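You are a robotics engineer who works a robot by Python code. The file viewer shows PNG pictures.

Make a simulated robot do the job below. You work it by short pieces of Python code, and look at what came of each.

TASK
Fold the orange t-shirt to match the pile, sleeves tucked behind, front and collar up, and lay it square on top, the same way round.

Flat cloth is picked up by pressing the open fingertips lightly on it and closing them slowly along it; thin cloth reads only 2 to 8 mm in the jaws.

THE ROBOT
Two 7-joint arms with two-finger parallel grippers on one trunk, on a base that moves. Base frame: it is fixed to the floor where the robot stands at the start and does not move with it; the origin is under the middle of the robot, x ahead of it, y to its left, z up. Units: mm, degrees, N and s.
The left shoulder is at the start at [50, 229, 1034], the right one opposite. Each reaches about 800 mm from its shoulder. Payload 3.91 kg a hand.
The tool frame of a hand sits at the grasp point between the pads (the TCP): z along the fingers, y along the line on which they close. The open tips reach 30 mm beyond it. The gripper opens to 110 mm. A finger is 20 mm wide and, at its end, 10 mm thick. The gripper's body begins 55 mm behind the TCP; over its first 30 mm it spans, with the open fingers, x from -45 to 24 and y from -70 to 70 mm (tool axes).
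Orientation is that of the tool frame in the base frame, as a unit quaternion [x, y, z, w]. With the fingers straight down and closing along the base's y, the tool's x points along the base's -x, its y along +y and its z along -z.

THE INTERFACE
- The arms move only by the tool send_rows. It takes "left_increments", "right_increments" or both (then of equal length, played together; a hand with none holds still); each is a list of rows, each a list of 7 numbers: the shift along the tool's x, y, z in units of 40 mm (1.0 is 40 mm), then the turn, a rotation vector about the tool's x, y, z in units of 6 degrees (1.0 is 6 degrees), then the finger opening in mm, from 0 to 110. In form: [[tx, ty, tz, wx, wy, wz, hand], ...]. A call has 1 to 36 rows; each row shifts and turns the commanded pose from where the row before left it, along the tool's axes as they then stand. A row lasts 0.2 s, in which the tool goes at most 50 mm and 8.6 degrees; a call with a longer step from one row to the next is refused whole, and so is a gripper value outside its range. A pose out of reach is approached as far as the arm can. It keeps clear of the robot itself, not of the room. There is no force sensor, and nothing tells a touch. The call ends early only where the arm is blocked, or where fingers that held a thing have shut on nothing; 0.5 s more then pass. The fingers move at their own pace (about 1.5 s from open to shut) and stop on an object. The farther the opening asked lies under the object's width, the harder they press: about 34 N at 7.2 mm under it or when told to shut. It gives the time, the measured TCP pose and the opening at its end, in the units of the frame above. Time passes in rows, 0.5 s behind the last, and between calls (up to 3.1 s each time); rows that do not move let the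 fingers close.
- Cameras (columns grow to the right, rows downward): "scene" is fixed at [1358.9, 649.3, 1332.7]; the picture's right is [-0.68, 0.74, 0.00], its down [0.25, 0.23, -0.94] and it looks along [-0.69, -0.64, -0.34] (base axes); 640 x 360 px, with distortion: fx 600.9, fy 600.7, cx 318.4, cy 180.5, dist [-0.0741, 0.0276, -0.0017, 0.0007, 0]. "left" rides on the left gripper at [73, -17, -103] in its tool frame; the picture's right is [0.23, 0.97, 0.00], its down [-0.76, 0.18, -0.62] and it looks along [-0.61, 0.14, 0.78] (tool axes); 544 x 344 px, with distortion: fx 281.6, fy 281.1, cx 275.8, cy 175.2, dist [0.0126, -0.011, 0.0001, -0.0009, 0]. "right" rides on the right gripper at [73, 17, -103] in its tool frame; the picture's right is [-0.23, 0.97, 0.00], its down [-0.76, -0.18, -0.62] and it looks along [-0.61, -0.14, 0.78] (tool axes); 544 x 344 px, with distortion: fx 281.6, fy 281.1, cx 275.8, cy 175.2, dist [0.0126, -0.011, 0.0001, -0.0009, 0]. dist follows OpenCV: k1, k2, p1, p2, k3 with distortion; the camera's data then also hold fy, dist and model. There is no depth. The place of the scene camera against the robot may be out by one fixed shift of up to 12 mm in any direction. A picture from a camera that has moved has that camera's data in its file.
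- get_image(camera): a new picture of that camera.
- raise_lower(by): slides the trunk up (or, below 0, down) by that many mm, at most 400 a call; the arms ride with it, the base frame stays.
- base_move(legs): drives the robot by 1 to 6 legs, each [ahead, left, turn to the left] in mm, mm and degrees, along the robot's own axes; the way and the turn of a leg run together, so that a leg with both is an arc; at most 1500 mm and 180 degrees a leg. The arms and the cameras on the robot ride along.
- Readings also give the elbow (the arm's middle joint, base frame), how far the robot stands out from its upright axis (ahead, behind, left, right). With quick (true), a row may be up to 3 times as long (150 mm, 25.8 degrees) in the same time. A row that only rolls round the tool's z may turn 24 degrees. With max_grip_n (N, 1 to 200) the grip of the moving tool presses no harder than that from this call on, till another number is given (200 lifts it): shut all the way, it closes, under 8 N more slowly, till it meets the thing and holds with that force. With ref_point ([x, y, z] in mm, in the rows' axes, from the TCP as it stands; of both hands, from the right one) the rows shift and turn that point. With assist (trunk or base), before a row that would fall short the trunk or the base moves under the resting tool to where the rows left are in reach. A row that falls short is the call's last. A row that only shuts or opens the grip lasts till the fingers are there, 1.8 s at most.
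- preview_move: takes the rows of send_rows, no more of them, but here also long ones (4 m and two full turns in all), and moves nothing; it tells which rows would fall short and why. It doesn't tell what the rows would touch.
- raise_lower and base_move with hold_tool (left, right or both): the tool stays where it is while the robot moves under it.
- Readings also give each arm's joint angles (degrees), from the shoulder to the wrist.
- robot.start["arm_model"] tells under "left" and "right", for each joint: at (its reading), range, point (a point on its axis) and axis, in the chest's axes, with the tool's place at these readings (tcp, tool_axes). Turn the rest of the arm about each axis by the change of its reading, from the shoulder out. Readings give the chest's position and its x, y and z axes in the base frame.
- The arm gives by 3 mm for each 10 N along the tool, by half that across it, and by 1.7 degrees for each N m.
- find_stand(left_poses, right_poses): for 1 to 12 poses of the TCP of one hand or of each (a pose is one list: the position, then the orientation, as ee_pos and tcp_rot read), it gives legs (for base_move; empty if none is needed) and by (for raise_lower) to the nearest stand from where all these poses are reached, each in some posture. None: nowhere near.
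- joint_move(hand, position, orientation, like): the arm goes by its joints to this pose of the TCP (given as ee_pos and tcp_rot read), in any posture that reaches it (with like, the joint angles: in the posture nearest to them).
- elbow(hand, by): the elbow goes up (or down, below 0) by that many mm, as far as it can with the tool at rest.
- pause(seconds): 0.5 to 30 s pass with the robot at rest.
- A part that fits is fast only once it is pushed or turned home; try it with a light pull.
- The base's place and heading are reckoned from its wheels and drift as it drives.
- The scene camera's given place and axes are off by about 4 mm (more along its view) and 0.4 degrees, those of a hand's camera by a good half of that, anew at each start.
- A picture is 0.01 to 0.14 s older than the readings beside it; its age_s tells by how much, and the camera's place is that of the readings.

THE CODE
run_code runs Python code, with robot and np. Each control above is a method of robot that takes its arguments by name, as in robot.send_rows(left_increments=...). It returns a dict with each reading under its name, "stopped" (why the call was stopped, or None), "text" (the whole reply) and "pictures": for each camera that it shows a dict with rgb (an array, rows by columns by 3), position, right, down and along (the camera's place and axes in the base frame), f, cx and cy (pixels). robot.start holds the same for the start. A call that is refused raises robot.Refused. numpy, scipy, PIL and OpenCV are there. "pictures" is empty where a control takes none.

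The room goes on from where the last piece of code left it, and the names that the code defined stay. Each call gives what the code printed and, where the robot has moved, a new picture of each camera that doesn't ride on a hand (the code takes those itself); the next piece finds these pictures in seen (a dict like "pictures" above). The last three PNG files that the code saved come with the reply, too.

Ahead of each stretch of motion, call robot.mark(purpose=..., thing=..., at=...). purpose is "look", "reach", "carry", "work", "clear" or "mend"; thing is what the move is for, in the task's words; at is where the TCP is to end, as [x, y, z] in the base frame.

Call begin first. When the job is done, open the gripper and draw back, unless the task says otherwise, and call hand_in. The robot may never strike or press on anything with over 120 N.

Request:
begin()

```text
The code runs in /workdir/runs/start0.
clock: 0.0
left_ee_pos: [404.0, 112.8, 1117.2]
left_tcp_rot: [-0.004, 1.0, 0.001, 0.001]
left_opening: 110.0
left_joint angles: [142.4, 26.8, -110.8, 89.4, -44.8, 97.2, -122.8]
left_elbow: [230.0, 352.2, 1256.0]
right_ee_pos: [313.4, -167.4, 1153.3]
right_tcp_rot: [0.004, 1.0, -0.002, -0.002]
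right_opening: 110.0
right_joint angles: [157.0, 39.0, -112.7, 103.0, -36.6, 102.6, -120.2]
right_elbow: [156.2, -410.0, 1263.9]
trunk travel left (down, up): [-254.0, 249.0]
robot x, y, heading: [-1.5, -1.1, -0.0]
stands out: [450.0, 300.0, 420.0, 480.0]
chest position: [-0.1, -0.1, 1034.1]
chest axes: [[1.0, 0.0, 0.0], [0.0, 1.0, 0.0], [0.0, 0.0, 1.0]]
at 0 s; pictures: scene
```

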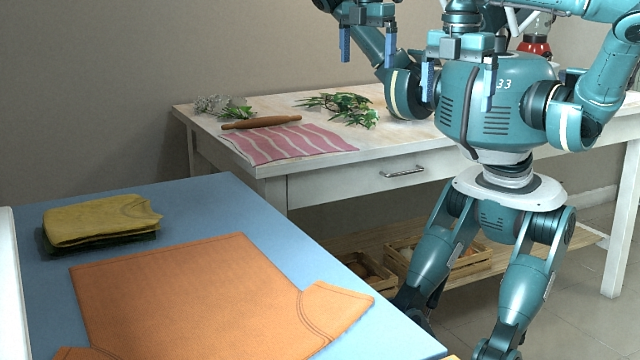

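```python
import numpy as np, cv2
from PIL import Image
print(robot.start.keys())
print(robot.start['text'] if 'text' in robot.start else '')
print(robot.start['arm_model'])
P={}
for c in ['scene','left','right']:
    r=robot.get_image(camera=c)
    p=r['pictures'][c]; P[c]=p
    print(c,{k:v for k,v in p.items() if k!='rgb'})
    im=Image.fromarray(p['rgb']); im=im.resize((im.width*2,im.height*2),Image.LANCZOS); im.save(c+'0.png')
print(r.keys())
```

```text
dict_keys(['stopped', 'text', 'clock', 'left_ee_pos', 'left_tcp_rot', 'left_opening', 'left_joint angles', 'left_elbow', 'right_ee_pos', 'right_tcp_rot', 'right_opening', 'right_joint angles', 'right_elbow', 'trunk travel left (down, up)', 'robot x, y, heading', 'stands out', 'chest position', 'chest axes', 'pictures', 'arm_model'])
clock: 0.0
left_ee_pos: [404.0, 112.8, 1117.2]
left_tcp_rot: [-0.004, 1.0, 0.001, 0.001]
left_opening: 110.0
left_joint angles: [142.4, 26.8, -110.8, 89.4, -44.8, 97.2, -122.8]
left_elbow: [230.0, 352.2, 1256.0]
right_ee_pos: [313.4, -167.4, 1153.3]
right_tcp_rot: [0.004, 1.0, -0.002, -0.002]
right_opening: 110.0
right_joint angles: [157.0, 39.0, -112.7, 103.0, -36.6, 102.6, -120.2]
right_elbow: [156.2, -410.0, 1263.9]
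trunk travel left (down, up): [-254.0, 249.0]
robot x, y, heading: [-1.5, -1.1, -0.0]
stands out: [450.0, 300.0, 420.0, 480.0]
chest position: [-0.1, -0.1, 1034.1]
chest axes: [[1.0, 0.0, 0.0], [0.0, 1.0, 0.0], [0.0, 0.0, 1.0]]
{'left': {'at': [142.44, 26.77, -110.83, 89.37, -44.78, 97.2, -122.82], 'range': [[-66.0, 170.0], [-23.0, 147.0], [-147.0, 147.0], [2.0, 144.0], [-164.0, 164.0], [-115.0, 115.0], [-172.0, 172.0]], 'point': [[50.0, 164.6, 0.0], [50.0, 229.0, 0.0], [100.6, 270.9, 65.8], [229.5, 352.0, 221.7], [292.5, 281.5, 247.8], [403.6, 112.3, 273.3], [403.7, 112.4, 218.3]], 'axis': [[0.0, -1.0, 0.0], [-0.7927, 0.0, 0.6096], [-0.5443, -0.4505, -0.7077], [0.6432, 0.3175, -0.6968], [-0.5445, 0.8294, -0.1247], [0.8358, 0.5491, 0.003], [-0.0022, -0.0022, 1.0]], 'slides': [False, False, False, False, False, False, False], 'tcp': [404.0, 112.7, 83.3], 'tool_axes': [[-1.0, -0.0086, -0.0022], [-0.0086, 1.0, 0.0022], [0.0022, 0.0022, -1.0]]}, 'right': {'at': [157.02, 38.99, -112.68, 102.97, -36.64, 102.57, -120.19], 'range': [[-66.0, 170.0], [-23.0, 147.0], [-147.0, 147.0], [2.0, 144.0], [-164.0, 164.0], [-115.0, 115.0], [-172.0, 172.0]], 'point': [[50.0, -164.6, 0.0], [50.0, -229.0, 0.0], [78.2, -287.5, 66.5], [155.7, -409.7, 229.5], [212.1, -338.1, 265.7], [313.9, -166.8, 309.2], [313.7, -166.9, 254.2]], 'axis': [[0.0, -1.0, 0.0], [0.9206, 0.0, -0.3904], [0.3035, -0.6292, 0.7155], [-0.7547, 0.2997, 0.5836], [0.4988, 0.84, 0.2135], [-0.8599, 0.5104, 0.0008], [-0.0028, -0.0032, -1.0]], 'slides': [False, False, False, False, False, False, False], 'tcp': [313.3, -167.4, 119.2], 'tool_axes': [[-1.0, 0.0088, 0.0028], [0.0088, 1.0, -0.0033], [-0.0028, -0.0032, -1.0]]}}
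scene {'position': array([1358.9,  649.3, 1332.7]), 'right': array([-0.6756,  0.7372,  0.    ]), 'down': array([ 0.2492,  0.2284, -0.9411]), 'along': array([-0.6938, -0.6358, -0.3381]), 'f': 600.9, 'cx': 318.4, 'cy': 180.5, 'fy': 600.7, 'dist': array([-0.0741,  0.0276, -0.0017,  0.0007,  0.    ]), 'model': 'radial', 'age_s': 0.091}
left {'position': array([ 330.9,   95.1, 1219.7]), 'right': array([-0.2355,  0.9719,  0.0017]), 'down': array([0.759 , 0.1828, 0.6248]), 'along': array([ 0.607 ,  0.1484, -0.7807]), 'f': 281.6, 'cx': 275.8, 'cy': 175.2, 'fy': 281.1, 'dist': array([ 0.0126, -0.011 ,  0.0001, -0.0009,  0.    ]), 'model': 'radial', 'age_s': 0.041}
right {'position': array([ 241.1, -149.8, 1255.9]), 'right': array([ 0.2356,  0.9718, -0.004 ]), 'down': array([ 0.7622, -0.1822,  0.6212]), 'along': array([ 0.603 , -0.1494, -0.7836]), 'f': 281.6, 'cx': 275.8, 'cy': 175.2, 'fy': 281.1, 'dist': array([ 0.0126, -0.011 ,  0.0001, -0.0009,  0.    ]), 'model': 'radial', 'age_s': 0.025}
dict_keys(['stopped', 'text', 'taken', 'pictures'])
at 0 s; pictures: scene0.png, left0.png, right0.png
```

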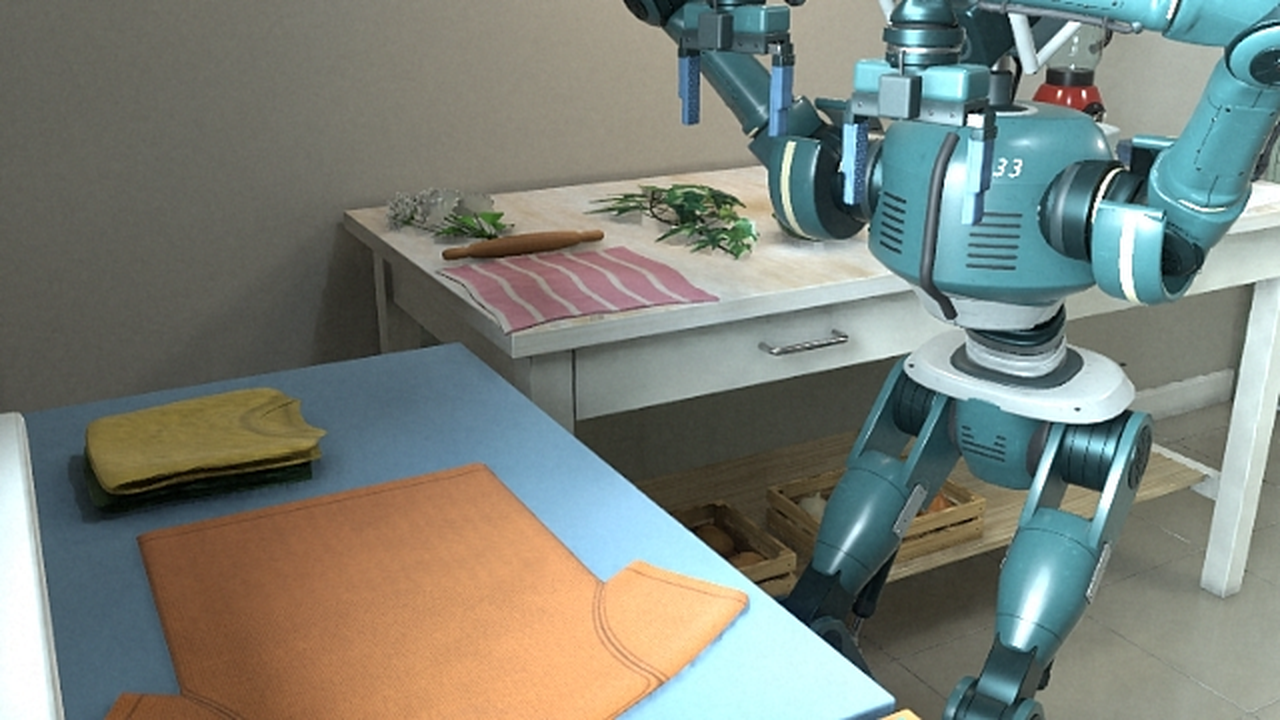

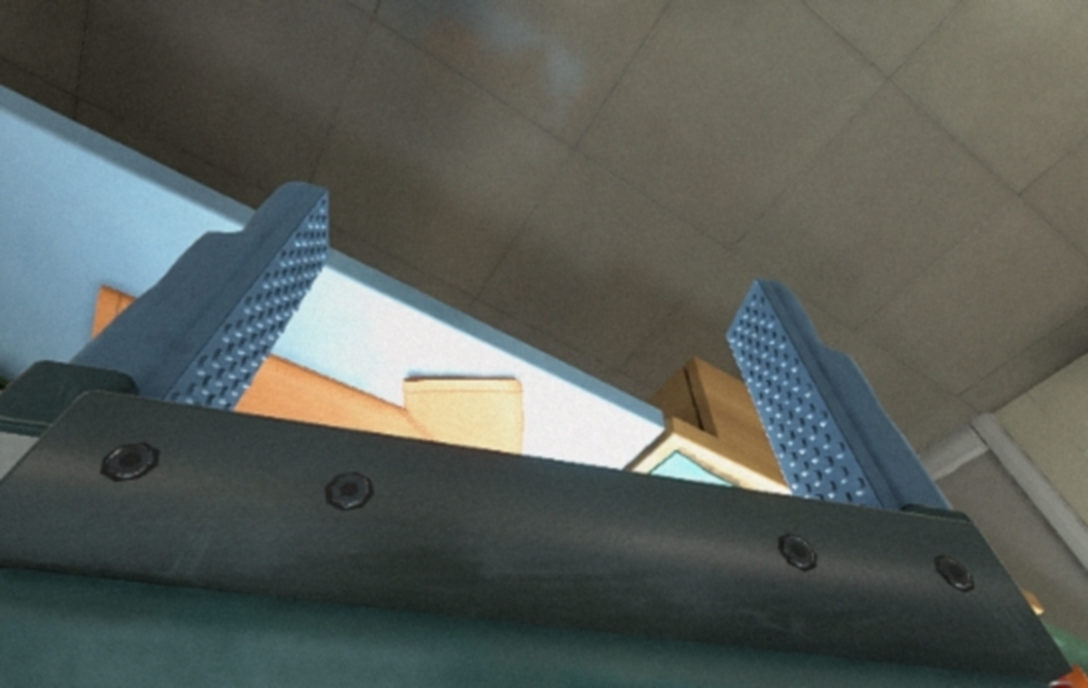

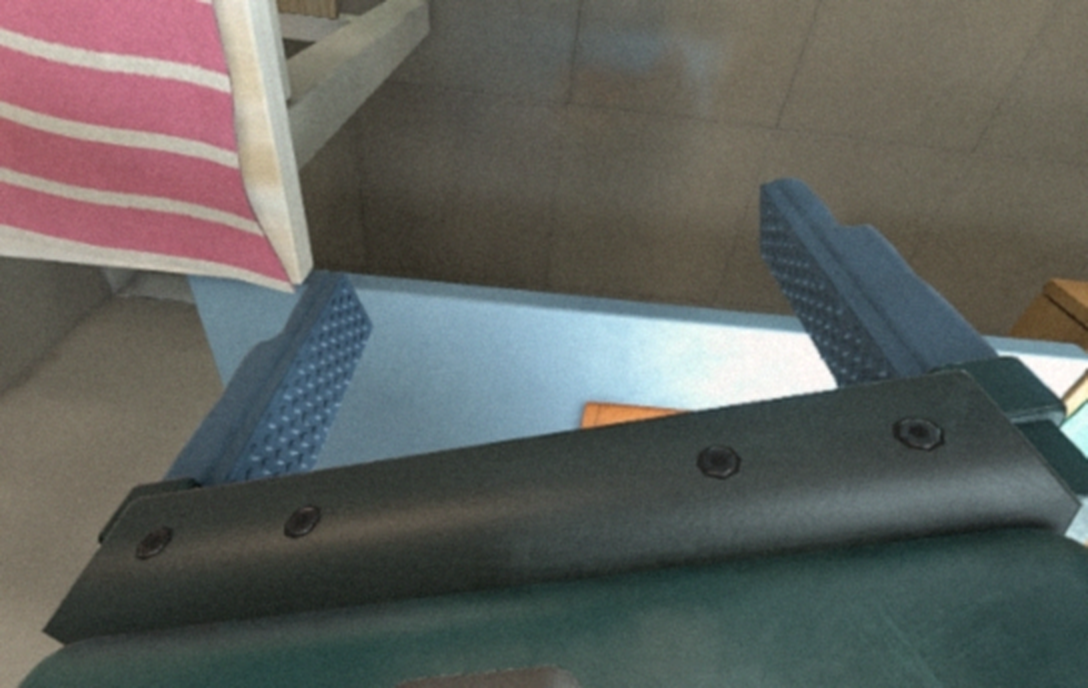

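```python
from scipy.spatial.transform import Rotation as Rot, Slerp
def KD(p):
    return np.array([[p['f'],0,p['cx']],[0,p.get('fy',p['f']),p['cy']],[0,0,1.]]),np.array(p.get('dist',np.zeros(5)),float)
def Rm(p):
    R=np.array([p['right'],p['down'],p['along']],float)
    u,s,vt=np.linalg.svd(R); return u@vt
def ray(p,uv):
    K,D=KD(p)
    n=cv2.undistortPoints(np.array([[uv]],float),K,D)[0,0]
    d=Rm(p).T@np.array([n[0],n[1],1.]); return np.array(p['position'],float),d/np.linalg.norm(d)
def onz(p,uv,z):
    o,d=ray(p,uv); return o+d*(z-o[2])/d[2]
def proj(p,X):
    K,D=KD(p); X=np.atleast_2d(np.array(X,float))
    c=(X-np.array(p['position']))@Rm(p).T
    x=c[:,0]/c[:,2]; y=c[:,1]/c[:,2]; r2=x*x+y*y
    k=1+D[0]*r2+D[1]*r2*r2+D[4]*r2**3
    xd=x*k+2*D[2]*x*y+D[3]*(r2+2*x*x); yd=y*k+D[2]*(r2+2*y*y)+2*D[3]*x*y
    uv=np.stack([K[0,0]*xd+K[0,2],K[1,1]*yd+K[1,2]],1)
    uv[(c[:,2]<=1)|(r2>3)]=-1000
    return uv
def tri(obs):
    A=np.zeros((3,3));b=np.zeros(3);rs=[]
    for p,uv in obs:
        o,d=ray(p,uv);M=np.eye(3)-np.outer(d,d);A+=M;b+=M@o;rs.append((o,M))
    X=np.linalg.solve(A,b); return X,[round(float(np.linalg.norm(M@(X-o))),1) for o,M in rs]
def h(u,v,s=2): return ((u+.5)/s-.5,(v+.5)/s-.5)
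np.set_printoptions(precision=1,suppress=True)
print(tri([(P['scene'],h(484,463)),(P['left'],h(101,286)),(P['right'],h(586,403))]))
print(tri([(P['scene'],h(637,560)),(P['left'],h(405,378))]))
print(tri([(P['scene'],h(748,597)),(P['left'],h(520,379))]))
print(tri([(P['scene'],h(604,583)),(P['left'],h(406,408))]))
def crop(p,box,s,name):
    im=Image.fromarray(p['rgb']).crop(box); im=im.resize((im.width*s,im.height*s),Image.BICUBIC); im.save(name)
crop(P['scene'],(20,175,200,285),7,'a.png')
```

```text
(array([ 652.8, -208.6,  826.1]), [2.8, 7.0, 6.3])
(array([696.9,  44. , 831.1]), [1.5, 1.5])
(array([676.4, 147. , 827.7]), [1.8, 1.8])
(array([739.5,  47. , 827.8]), [2.2, 2.2])
at 0 s; pictures: a.png
```

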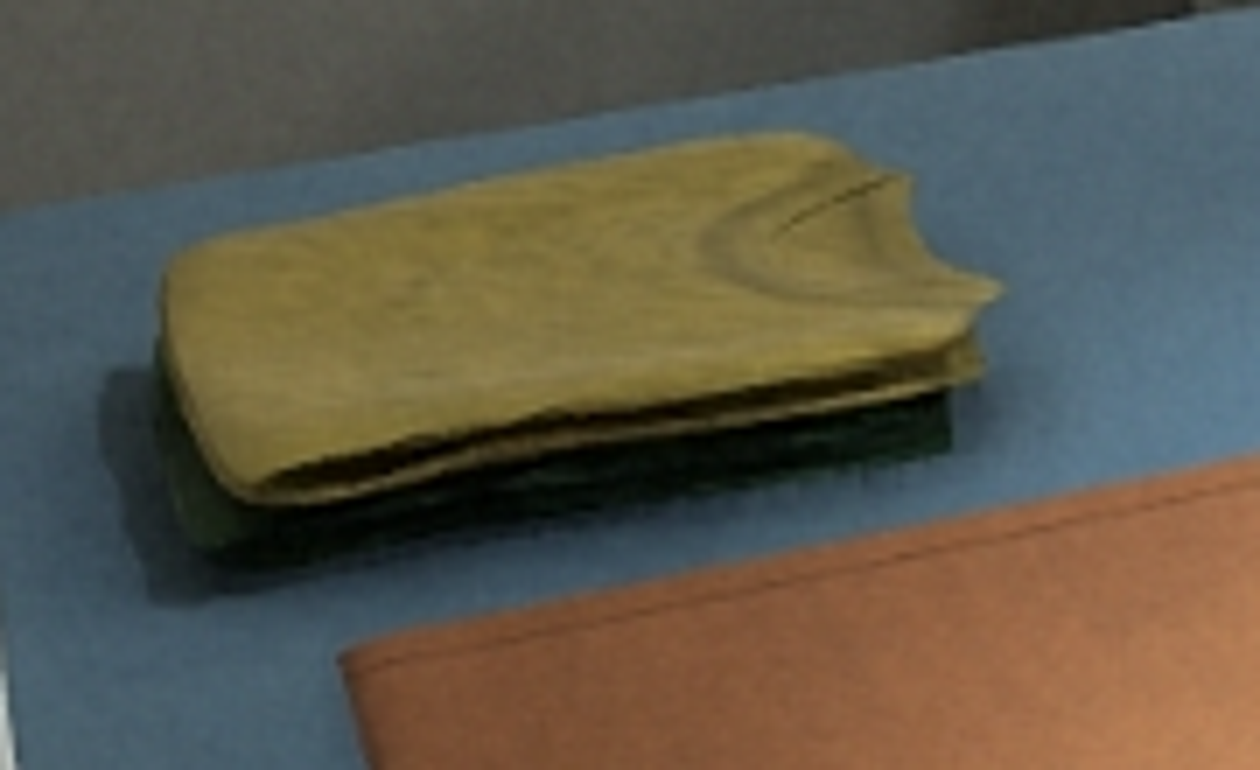

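```python
def avg(c,n=6):
    ps=[robot.get_image(camera=c)['pictures'][c] for i in range(n)]
    p=dict(ps[-1]); p['rgb']=np.mean([q['rgb'].astype(float) for q in ps],0).round().astype(np.uint8); return p
def top(p,z,xr=(400,1300),yr=(-800,500),s=1.0,name=None,grid=100,marks=None,gamma=1):
    # image up = +x, left = +y
    xs=np.arange(xr[1],xr[0],-1/s); ys=np.arange(yr[1],yr[0],-1/s)
    Xg,Yg=np.meshgrid(xs,ys,indexing='ij')
    uv=proj(p,np.stack([Xg.ravel(),Yg.ravel(),np.full(Xg.size,z)],1)).astype(np.float32)
    im=cv2.remap(p['rgb'],uv[:,0].reshape(Xg.shape),uv[:,1].reshape(Xg.shape),cv2.INTER_CUBIC)
    if gamma!=1: im=(255*(im/255.)**gamma).astype(np.uint8)
    if grid:
        ov=im.copy()
        for x in range(int(np.ceil(xr[0]/grid)*grid),xr[1],grid):
            r=int(round((xr[1]-x)*s)); cv2.line(ov,(0,r),(im.shape[1],r),(255,255,255),1); cv2.putText(im,str(x),(2,r-2),0,0.45,(255,255,0),1);cv2.putText(ov,str(x),(2,r-2),0,0.45,(255,255,0),1)
        for y in range(int(np.ceil(yr[0]/grid)*grid),yr[1],grid):
            c=int(round((yr[1]-y)*s)); cv2.line(ov,(c,0),(c,im.shape[0]),(255,255,255),1); cv2.putText(im,str(y),(c+2,12),0,0.45,(255,255,0),1);cv2.putText(ov,str(y),(c+2,12),0,0.45,(255,255,0),1)
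        im=cv2.addWeighted(im,.7,ov,.3,0)
    if marks is not None:
        for m in marks: cv2.circle(im,(int(round((yr[1]-m[1])*s)),int(round((xr[1]-m[0])*s))),4,(255,0,255),1)
    if name: Image.fromarray(im).save(name)
    return im
S0=avg('scene',10)
top(S0,827,name='a.png')
top(P['left'],827,name='b.png')
crop(S0,(20,175,200,285),7,'c.png')
for n,uv in dict(hemN=(484,463),hemF=(138,536),pitN=(604,583),slN1=(637,560),slN2=(748,597),shN=(668,680),pitF=(182,695),slF1=(121,694)).items(): print(n,onz(S0,h(*uv),827))
for n,uv in dict(tabc=(461,343),tabc2=(895,703),far=(22,413),far2=(62,715)).items(): print(n,onz(S0,h(*uv),824))
```

```text
hemN [ 649.2 -211.   827. ]
hemF [ 964.7 -318.4  827. ]
pitN [738.  43. 827.]
slN1 [691.1  37.  827. ]
slN2 [675.6 144.2 827. ]
shN [805.6 172.1 827. ]
pitF [1055.2  -66.7  827. ]
slF1 [1085.1  -99.3  827. ]
tabc [ 418.3 -526.1  824. ]
tabc2 [716.4 306.  824. ]
far [ 916.7 -704.9  824. ]
far2 [1124.  -109.8  824. ]
at 0 s; pictures: a.png, b.png, c.png
```

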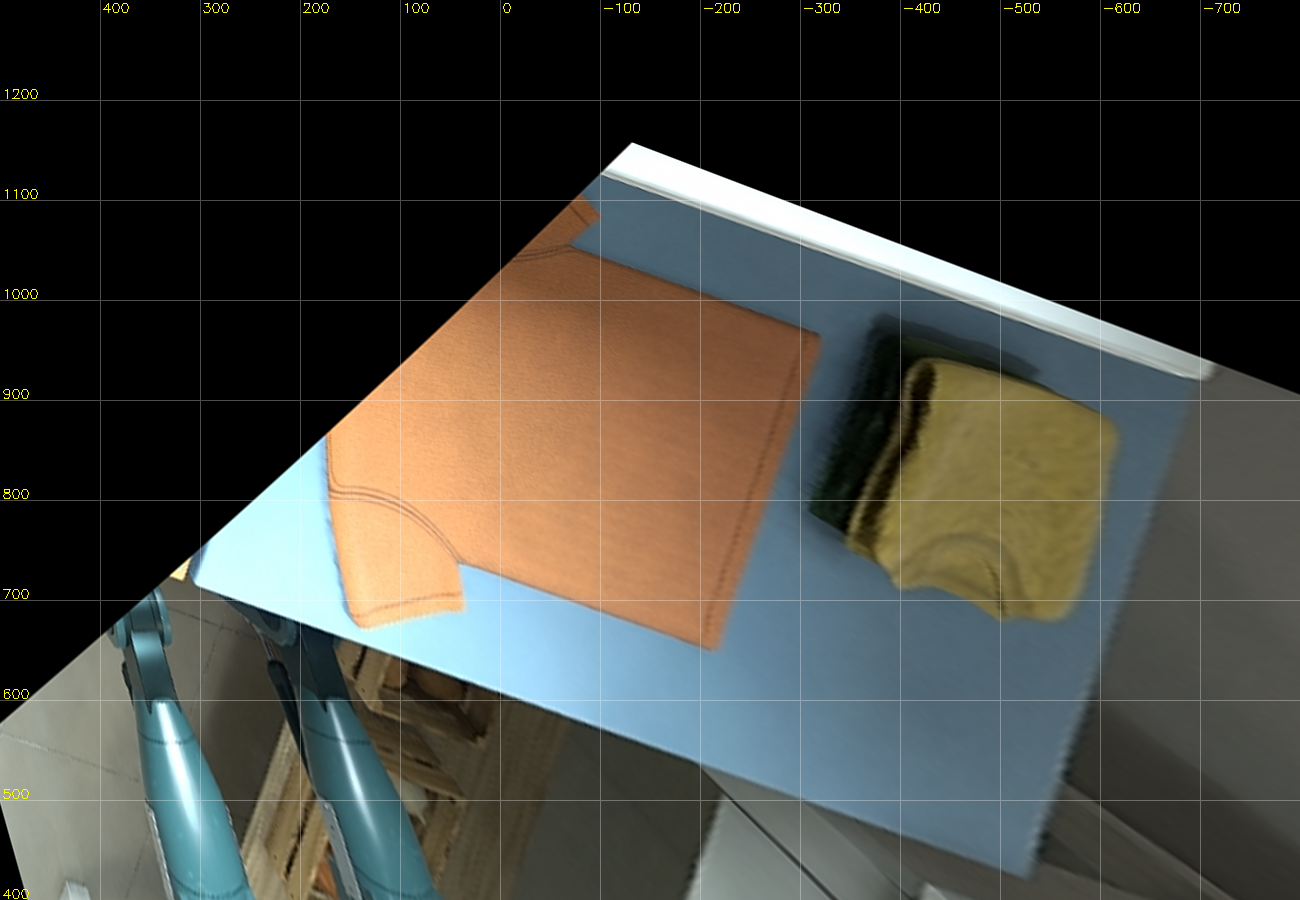

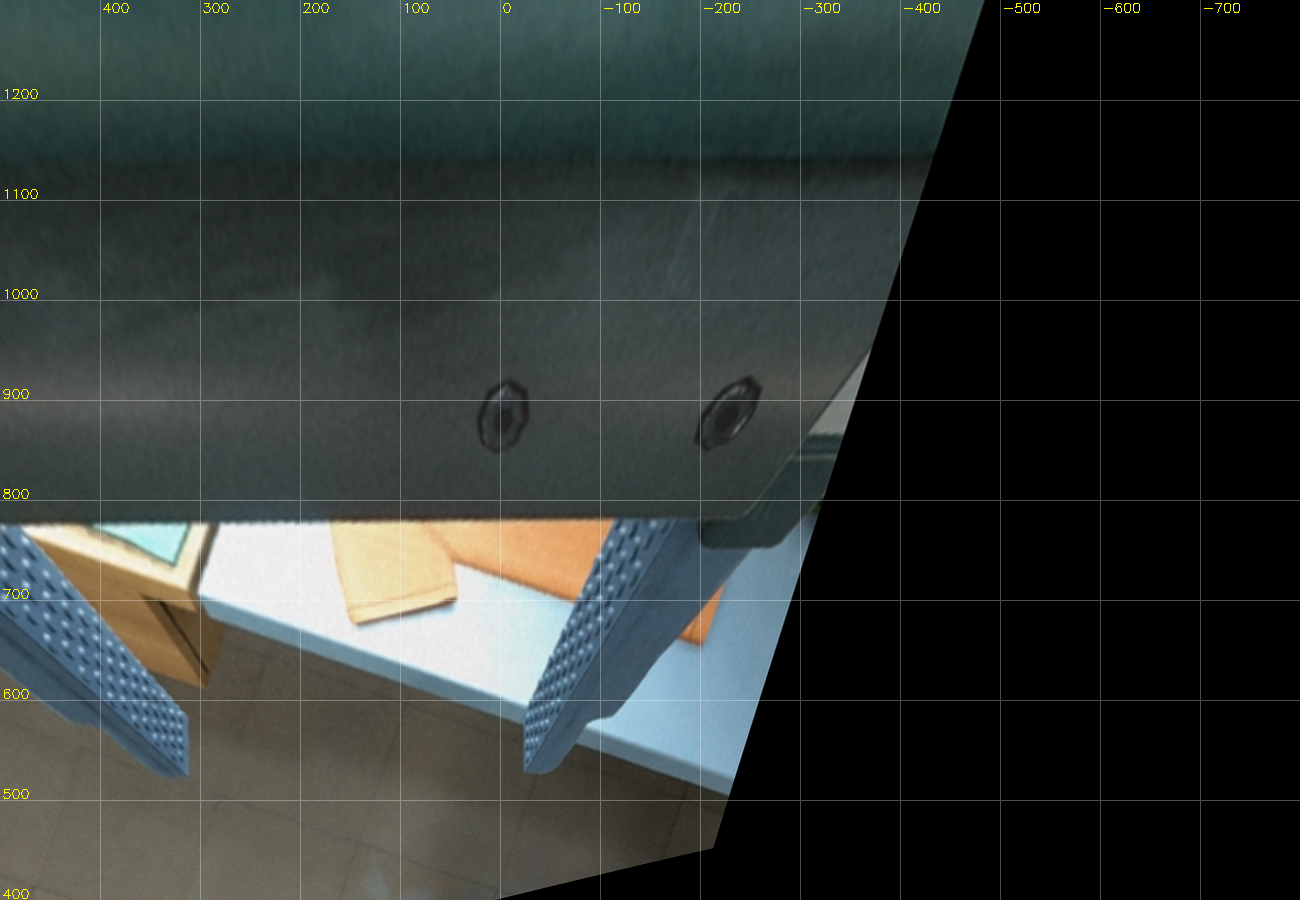

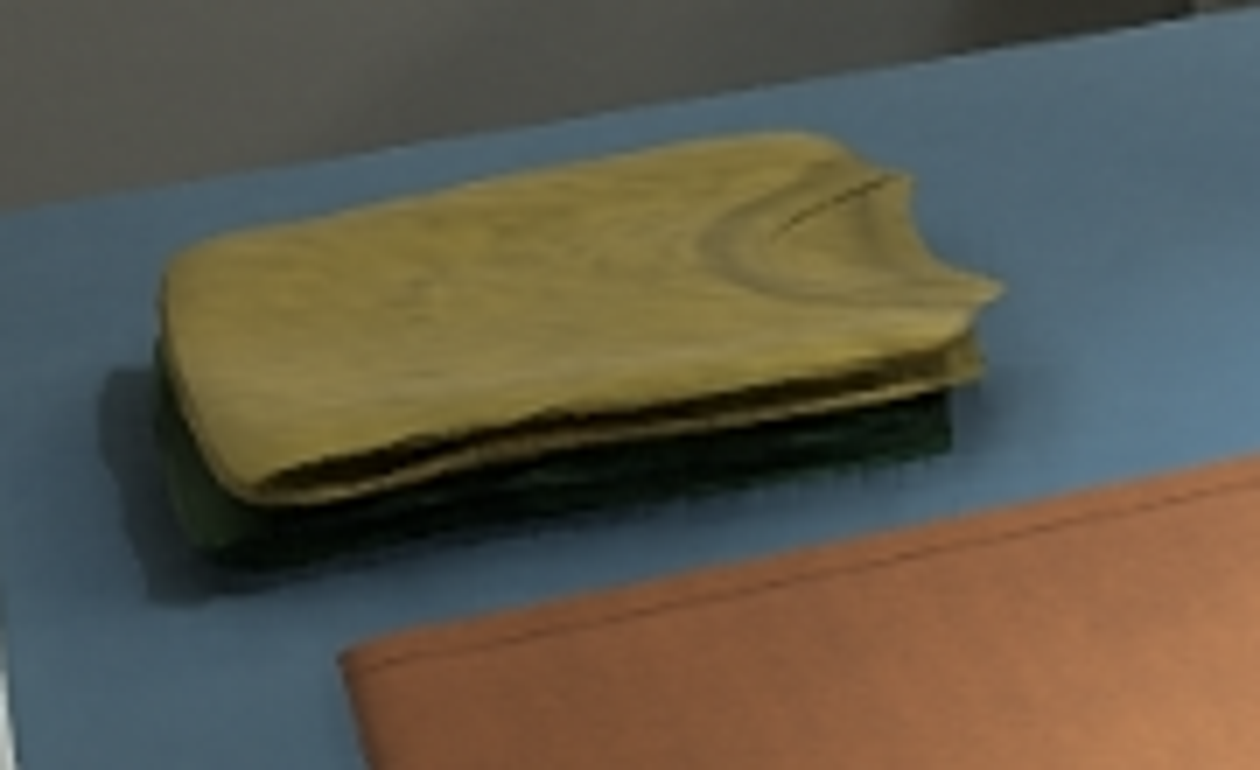

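```python
TH=np.radians(-19.7)
U=np.array([np.cos(TH),np.sin(TH),0]);V=np.array([-np.sin(TH),np.cos(TH),0]);Z=np.array([0,0,1.])
def W(u,v,z): return u*U+v*V+z*Z
def T(X): X=np.array(X,float); return np.array([X@U,X@V,X[2]])
X,e=tri([(S0,h(513,337)),(P['right'],h(303,283))]);print('kitchen corner',X,T(X),e)
for uv in [(345,211),(900,275),(1275,222)]:
    Y=onz(S0,h(*uv),X[2]);print(Y,T(Y))
# cabinet
X,e=tri([(S0,h(905,710)),(P['left'],h(668,420))]);print('cab',X,T(X),e)
print('cab floor',T(onz(P['left'],h(695,358),0)),T(onz(P['right'],h(1052,281),0)))
X,e=tri([(P['right'],h(1052,281)),(P['left'],h(695,358))]);print('cab2',X,T(X),e)
# robot body points on planes y=const
def ony(p,uv,y):
    o,d=ray(p,uv); return o+d*(y-o[1])/d[1]
for n,uv,y in [('chest front',(925,240),0),('hip front',(925,385),0),('Lhip',(1120,455),150),('Lknee',(1050,630),110),('Lankle',(965,700),110),('Rknee',(835,570),-110),('Rank',(820,630),-110)]:
    print(n,ony(S0,h(*uv),y))
crop(S0,(340,140,640,360),4,'a.png')
crop(S0,(0,180,120,360),5,'b.png')
def Rdown(yaw=0,tilt=0,roll=0):
    # yaw about z in the table frame (0: closes along V, camera on robot side); tilt: fingers lean toward heading
    R0=np.diag([-1.,1,-1])
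    return Rot.from_euler('z',np.degrees(TH)+yaw,degrees=True)*Rot.from_euler('y',-tilt,degrees=True)*Rot.from_euler('x',roll,degrees=True)*Rot.from_matrix(R0)
def pose(u,v,z,**k): return list(W(u,v,z))+list(Rdown(**k).as_quat())
for uu,t in [(1000,0),(1000,20),(1060,30)]:
    r=robot.find_stand(left_poses=[pose(uu,400,855,tilt=t),pose(690,400,855)],right_poses=[pose(1000,50,855,tilt=t),pose(690,50,855)])
    print(uu,t,r['text'])
```

```text
kitchen corner [ 430.  -407.6  861.1] [ 542.2 -238.8  861.1] [1.6, 1.6]
[  156.8 -1164.6   861.1] [  540.2 -1043.6   861.1]
[-142.2 -207.2  861.1] [ -64.1 -243.   861.1]
[-900.7  100.9  861.1] [-882.  -208.6  861.1]
cab [706.5 309.  814.2] [561.  529.  814.2] [0.1, 0.1]
cab floor [ 895.8 1088.1    0. ] [ 898.5 1297.5    0. ]
cab2 [795.3 422.9 582.1] [606.2 666.3 582.1] [4.0, 4.0]
chest front [ 171.     0.  1005.8]
hip front [141.9   0.  822.8]
Lhip [-129.1  150.   685.7]
Lknee [-75.6 110.  425.9]
Lankle [171.3 110.  442.2]
Rknee [ 138.8 -110.   528.5]
Rank [ 166.2 -110.   447.8]
1000 0 legs: [[450.0, 0.0, 0.0], [0.0, 0.0, -15.0]]
by: 0.0
1000 20 legs: [[450.0, 0.0, 0.0], [0.0, 0.0, -15.0]]
by: 0.0
1060 30 legs: [[450.0, 0.0, 0.0], [0.0, 0.0, -15.0]]
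by: 0.0
at 0 s; pictures: scene, a.png, b.png
```

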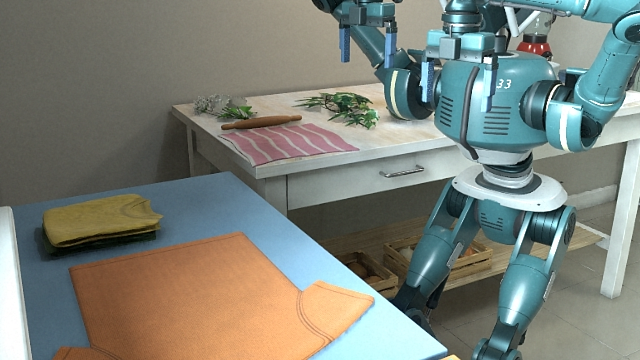

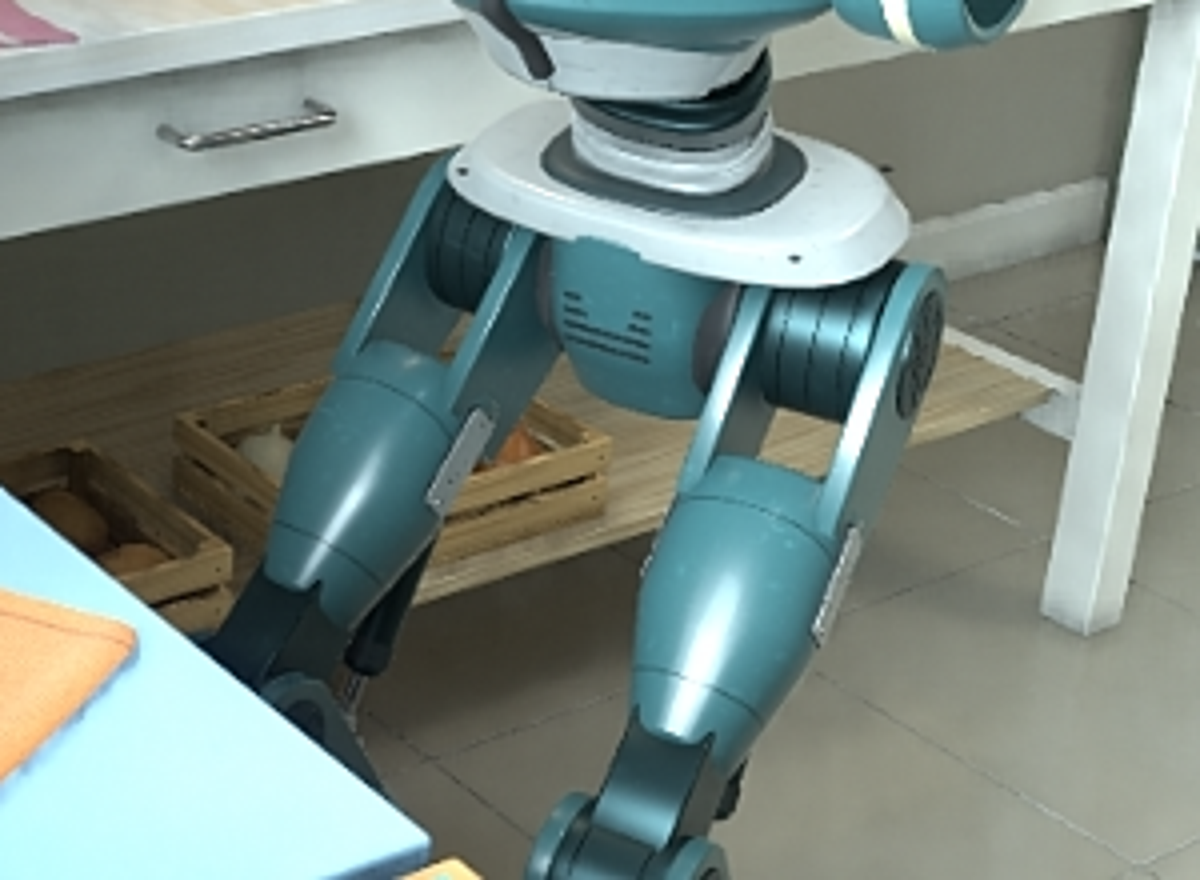

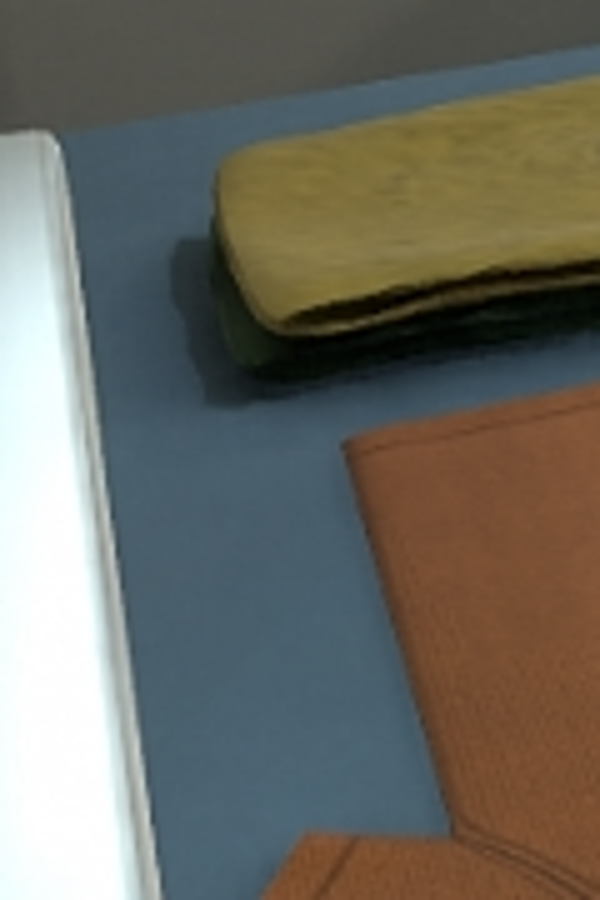

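```python
print(ony(S0,h(975,400),0))
ST=dict(robot.start)
def upd(r):
    for k in r:
        if k not in('pictures',): ST[k]=r[k]
    return r
def cur(hd): return np.array(ST[hd+'_ee_pos'],float),Rot.from_quat(ST[hd+'_tcp_rot'])
def show():
    for hd in('left','right'):
        p,R=cur(hd); Rt=(Rot.from_euler('z',-TH)*R*Rot.from_matrix(np.diag([-1.,1,-1])).inv()).as_euler('ZYX',degrees=True)
        print(hd,'uvz',T(p),'yaw,tilt,roll',Rt*[1,-1,1],'open',ST[hd+'_opening'],'q',ST[hd+'_joint angles'],'elb',T(ST[hd+'_elbow']))
    b=ST['robot x, y, heading'];print('base',T([b[0],b[1],0])[:2],b[2],'chest',ST['chest position'][2],'stopped',ST['stopped'],'t',ST['clock'],ST['stands out'])
def leg_to(u,v,hd=np.degrees(TH)):
    b=ST['robot x, y, heading'];D=W(u,v,0)[:2]-np.array(b[:2]);th=np.radians(hd-b[2]);a=-(np.radians(b[2])+th/2)
    k=1 if abs(th)<1e-4 else (th/2)/np.sin(th/2)
    d=k*np.array([[np.cos(a),-np.sin(a)],[np.sin(a),np.cos(a)]])@D
    return [float(d[0]),float(d[1]),float(np.degrees(th))]
lg=leg_to(260,190);print(lg)
robot.mark(purpose='reach',thing='orange t-shirt',at=list(W(664,303,1117)))
r=upd(robot.base_move(legs=[lg]));print(r['text']);show()
L1=avg('left',4);R1=avg('right',4)
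def sv(p,name,s=2,rot=True):
    im=Image.fromarray(p['rgb']); im=im.resize((im.width*s,im.height*s),Image.BICUBIC)
    if rot: im=im.rotate(180)
    im.save(name)
sv(L1,'a.png',rot=False);sv(R1,'b.png',rot=False)
```

```text
[  4.3   0.  763.2]
[291.3934518061331, 144.7736332228716, -19.7]
clock: 2.4
left_ee_pos: [732.3, 55.8, 1117.2]
left_tcp_rot: [0.171, 0.985, 0.001, 0.001]
left_opening: 110.0
left_joint angles: [142.4, 26.8, -110.8, 89.4, -44.8, 97.2, -122.8]
left_elbow: [651.0, 341.0, 1256.1]
right_ee_pos: [550.6, -175.7, 1153.1]
right_tcp_rot: [0.18, 0.984, -0.001, -0.002]
right_opening: 110.0
right_joint angles: [157.0, 39.0, -112.7, 103.0, -36.6, 102.6, -120.2]
right_elbow: [318.9, -349.2, 1264.0]
trunk travel left (down, up): [-254.0, 249.0]
robot x, y, heading: [318.3, 91.9, -20.4]
stands out: [450.0, 300.0, 420.0, 480.0]
chest position: [314.2, 89.6, 1034.1]
chest axes: [[0.9386, -0.3451, -0.0001], [0.3451, 0.9386, -0.0001], [0.0001, 0.0, 1.0]]
left uvz [ 670.6  299.4 1117.2] yaw,tilt,roll [0.  0.1 0.1] open 110.0 q [142.4, 26.8, -110.8, 89.4, -44.8, 97.2, -122.8] elb [ 497.9  540.5 1256.1]
right uvz [ 577.6   20.2 1153.1] yaw,tilt,roll [-1.  -0.2 -0.2] open 110.0 q [157.0, 39.0, -112.7, 103.0, -36.6, 102.6, -120.2] elb [ 417.9 -221.3 1264. ]
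base [268.7 193.8] -20.4 chest 1034.1 stopped None t 2.4 [450.0, 300.0, 420.0, 480.0]
at 2 s; pictures: scene, a.png, b.png
```

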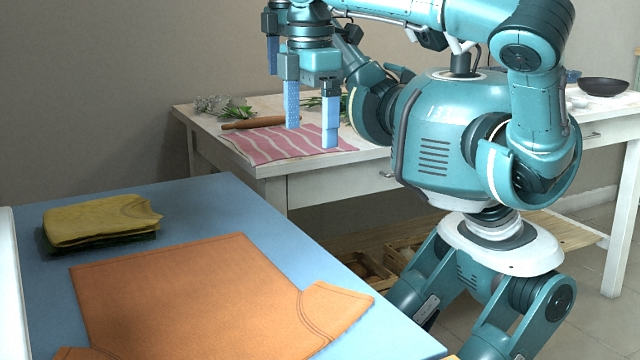

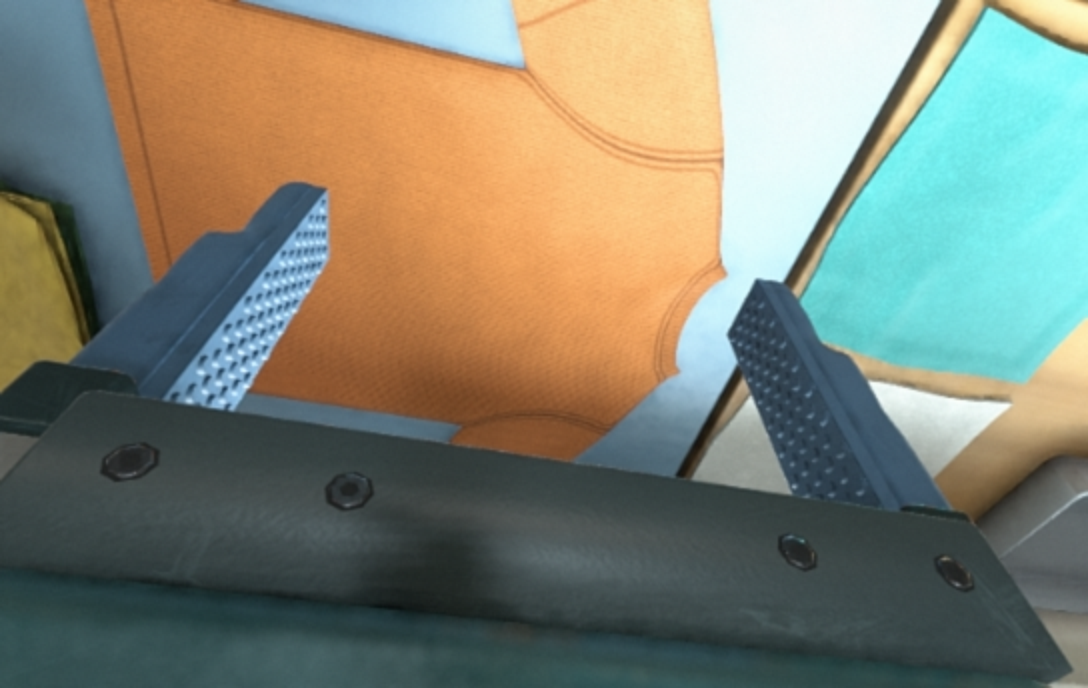

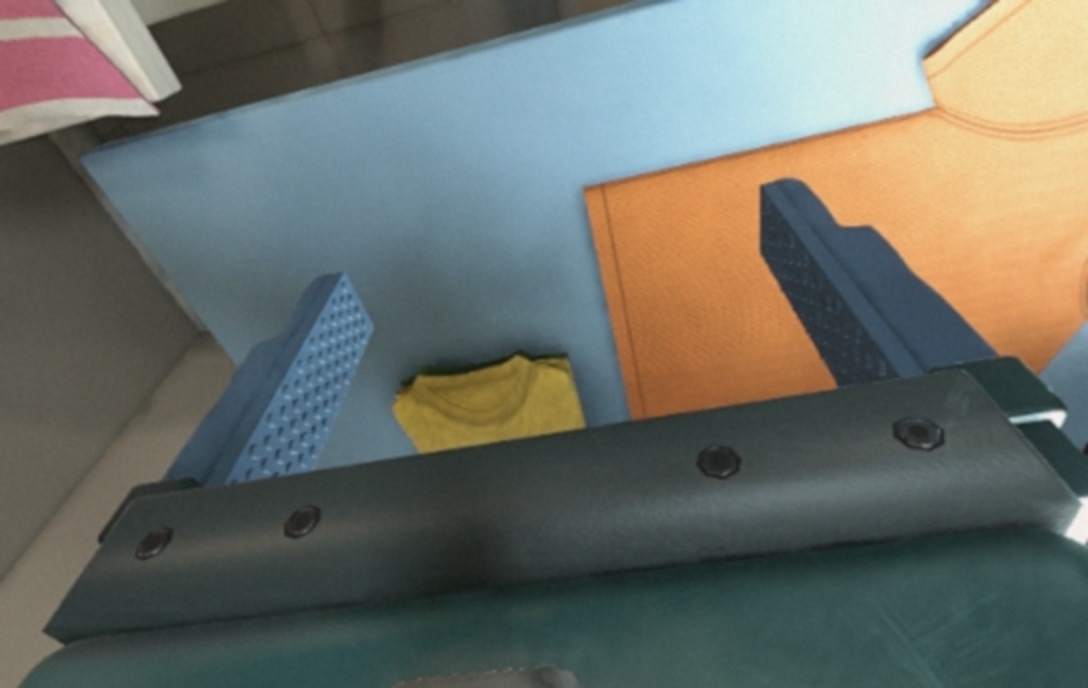

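```python
def topt(p,z,ur=(550,1150),vr=(-300,600),s=1.4,name=None,grid=50,marks=None,gamma=1):
    us=ur[1]-np.arange(int((ur[1]-ur[0])*s))/s; vs=vr[1]-np.arange(int((vr[1]-vr[0])*s))/s
    Ug,Vg=np.meshgrid(us,vs,indexing='ij')
    X=Ug.ravel()[:,None]*U+Vg.ravel()[:,None]*V+z*Z
    uv=proj(p,X).astype(np.float32)
    im=cv2.remap(p['rgb'],uv[:,0].reshape(Ug.shape),uv[:,1].reshape(Ug.shape),cv2.INTER_CUBIC)
    if gamma!=1: im=(255*(im/255.)**gamma).astype(np.uint8)
    if grid:
        ov=im.copy()
        for x in range(int(np.ceil(ur[0]/grid)*grid),ur[1],grid):
            r=int(round((ur[1]-x)*s)); cv2.line(ov,(0,r),(im.shape[1],r),(255,255,255),1)
            for I in(im,ov): cv2.putText(I,str(x),(2,r-2),0,0.45,(255,255,0),1)
        for y in range(int(np.ceil(vr[0]/grid)*grid),vr[1],grid):
            c=int(round((vr[1]-y)*s)); cv2.line(ov,(c,0),(c,im.shape[0]),(255,255,255),1)
            for I in(im,ov): cv2.putText(I,str(y),(c+2,12),0,0.45,(255,255,0),1)
        im=cv2.addWeighted(im,.75,ov,.25,0)
    if marks is not None:
        for m in marks: cv2.circle(im,(int(round((vr[1]-m[1])*s)),int(round((ur[1]-m[0])*s))),4,(255,0,255),1)
    if name: Image.fromarray(im).save(name)
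    return im
def tt(obs):
    X,e=tri(obs); return T(X),e
print('pitN',tt([(L1,h(526,68)),(R1,h(937,107))]),tt([(L1,h(526,68)),(R1,h(937,107)),(S0,h(604,583))]))
print('hemN',tt([(R1,h(585,187)),(S0,h(484,463))]),tt([(R1,h(585,187)),(P['left'],h(101,286))]))
print('pitF',tt([(L1,h(449,443)),(S0,h(182,695))]))
def c7(u,v): return (20+(u+.5)/7-.5,175+(v+.5)/7-.5)
print('collar L',tt([(R1,h(519,353)),(S0,c7(1003,289))]))
print('collar R',tt([(R1,h(418,375)),(S0,c7(908,176))]))
print('neck front',tt([(R1,h(482,425)),(S0,c7(700,245))]))
topt(L1,827,name='a.png');topt(R1,827,name='b.png');topt(S0,868,ur=(750,1120),vr=(-280,50),s=2.5,name='c.png',gamma=.6)
```

```text
pitN (array([687.1, 285.2, 814.9]), [2.1, 2.1]) (array([682.4, 283.7, 824. ]), [2.2, 5.0, 4.4])
hemN (array([681.7,  19.3, 826.4]), [0.3, 0.3]) (array([686.5,  24.3, 822.5]), [6.0, 6.0])
pitF (array([1022.7,  284.4,  833. ]), [11.9, 11.9])
collar L (array([815.4, -73.2, 849.9]), [2.6, 2.6])
collar R (array([ 819.3, -175.3,  849.6]), [3.4, 3.4])
neck front (array([ 891.3, -133.9,  856. ]), [2.1, 2.1])
at 2 s; pictures: a.png, b.png, c.png
```

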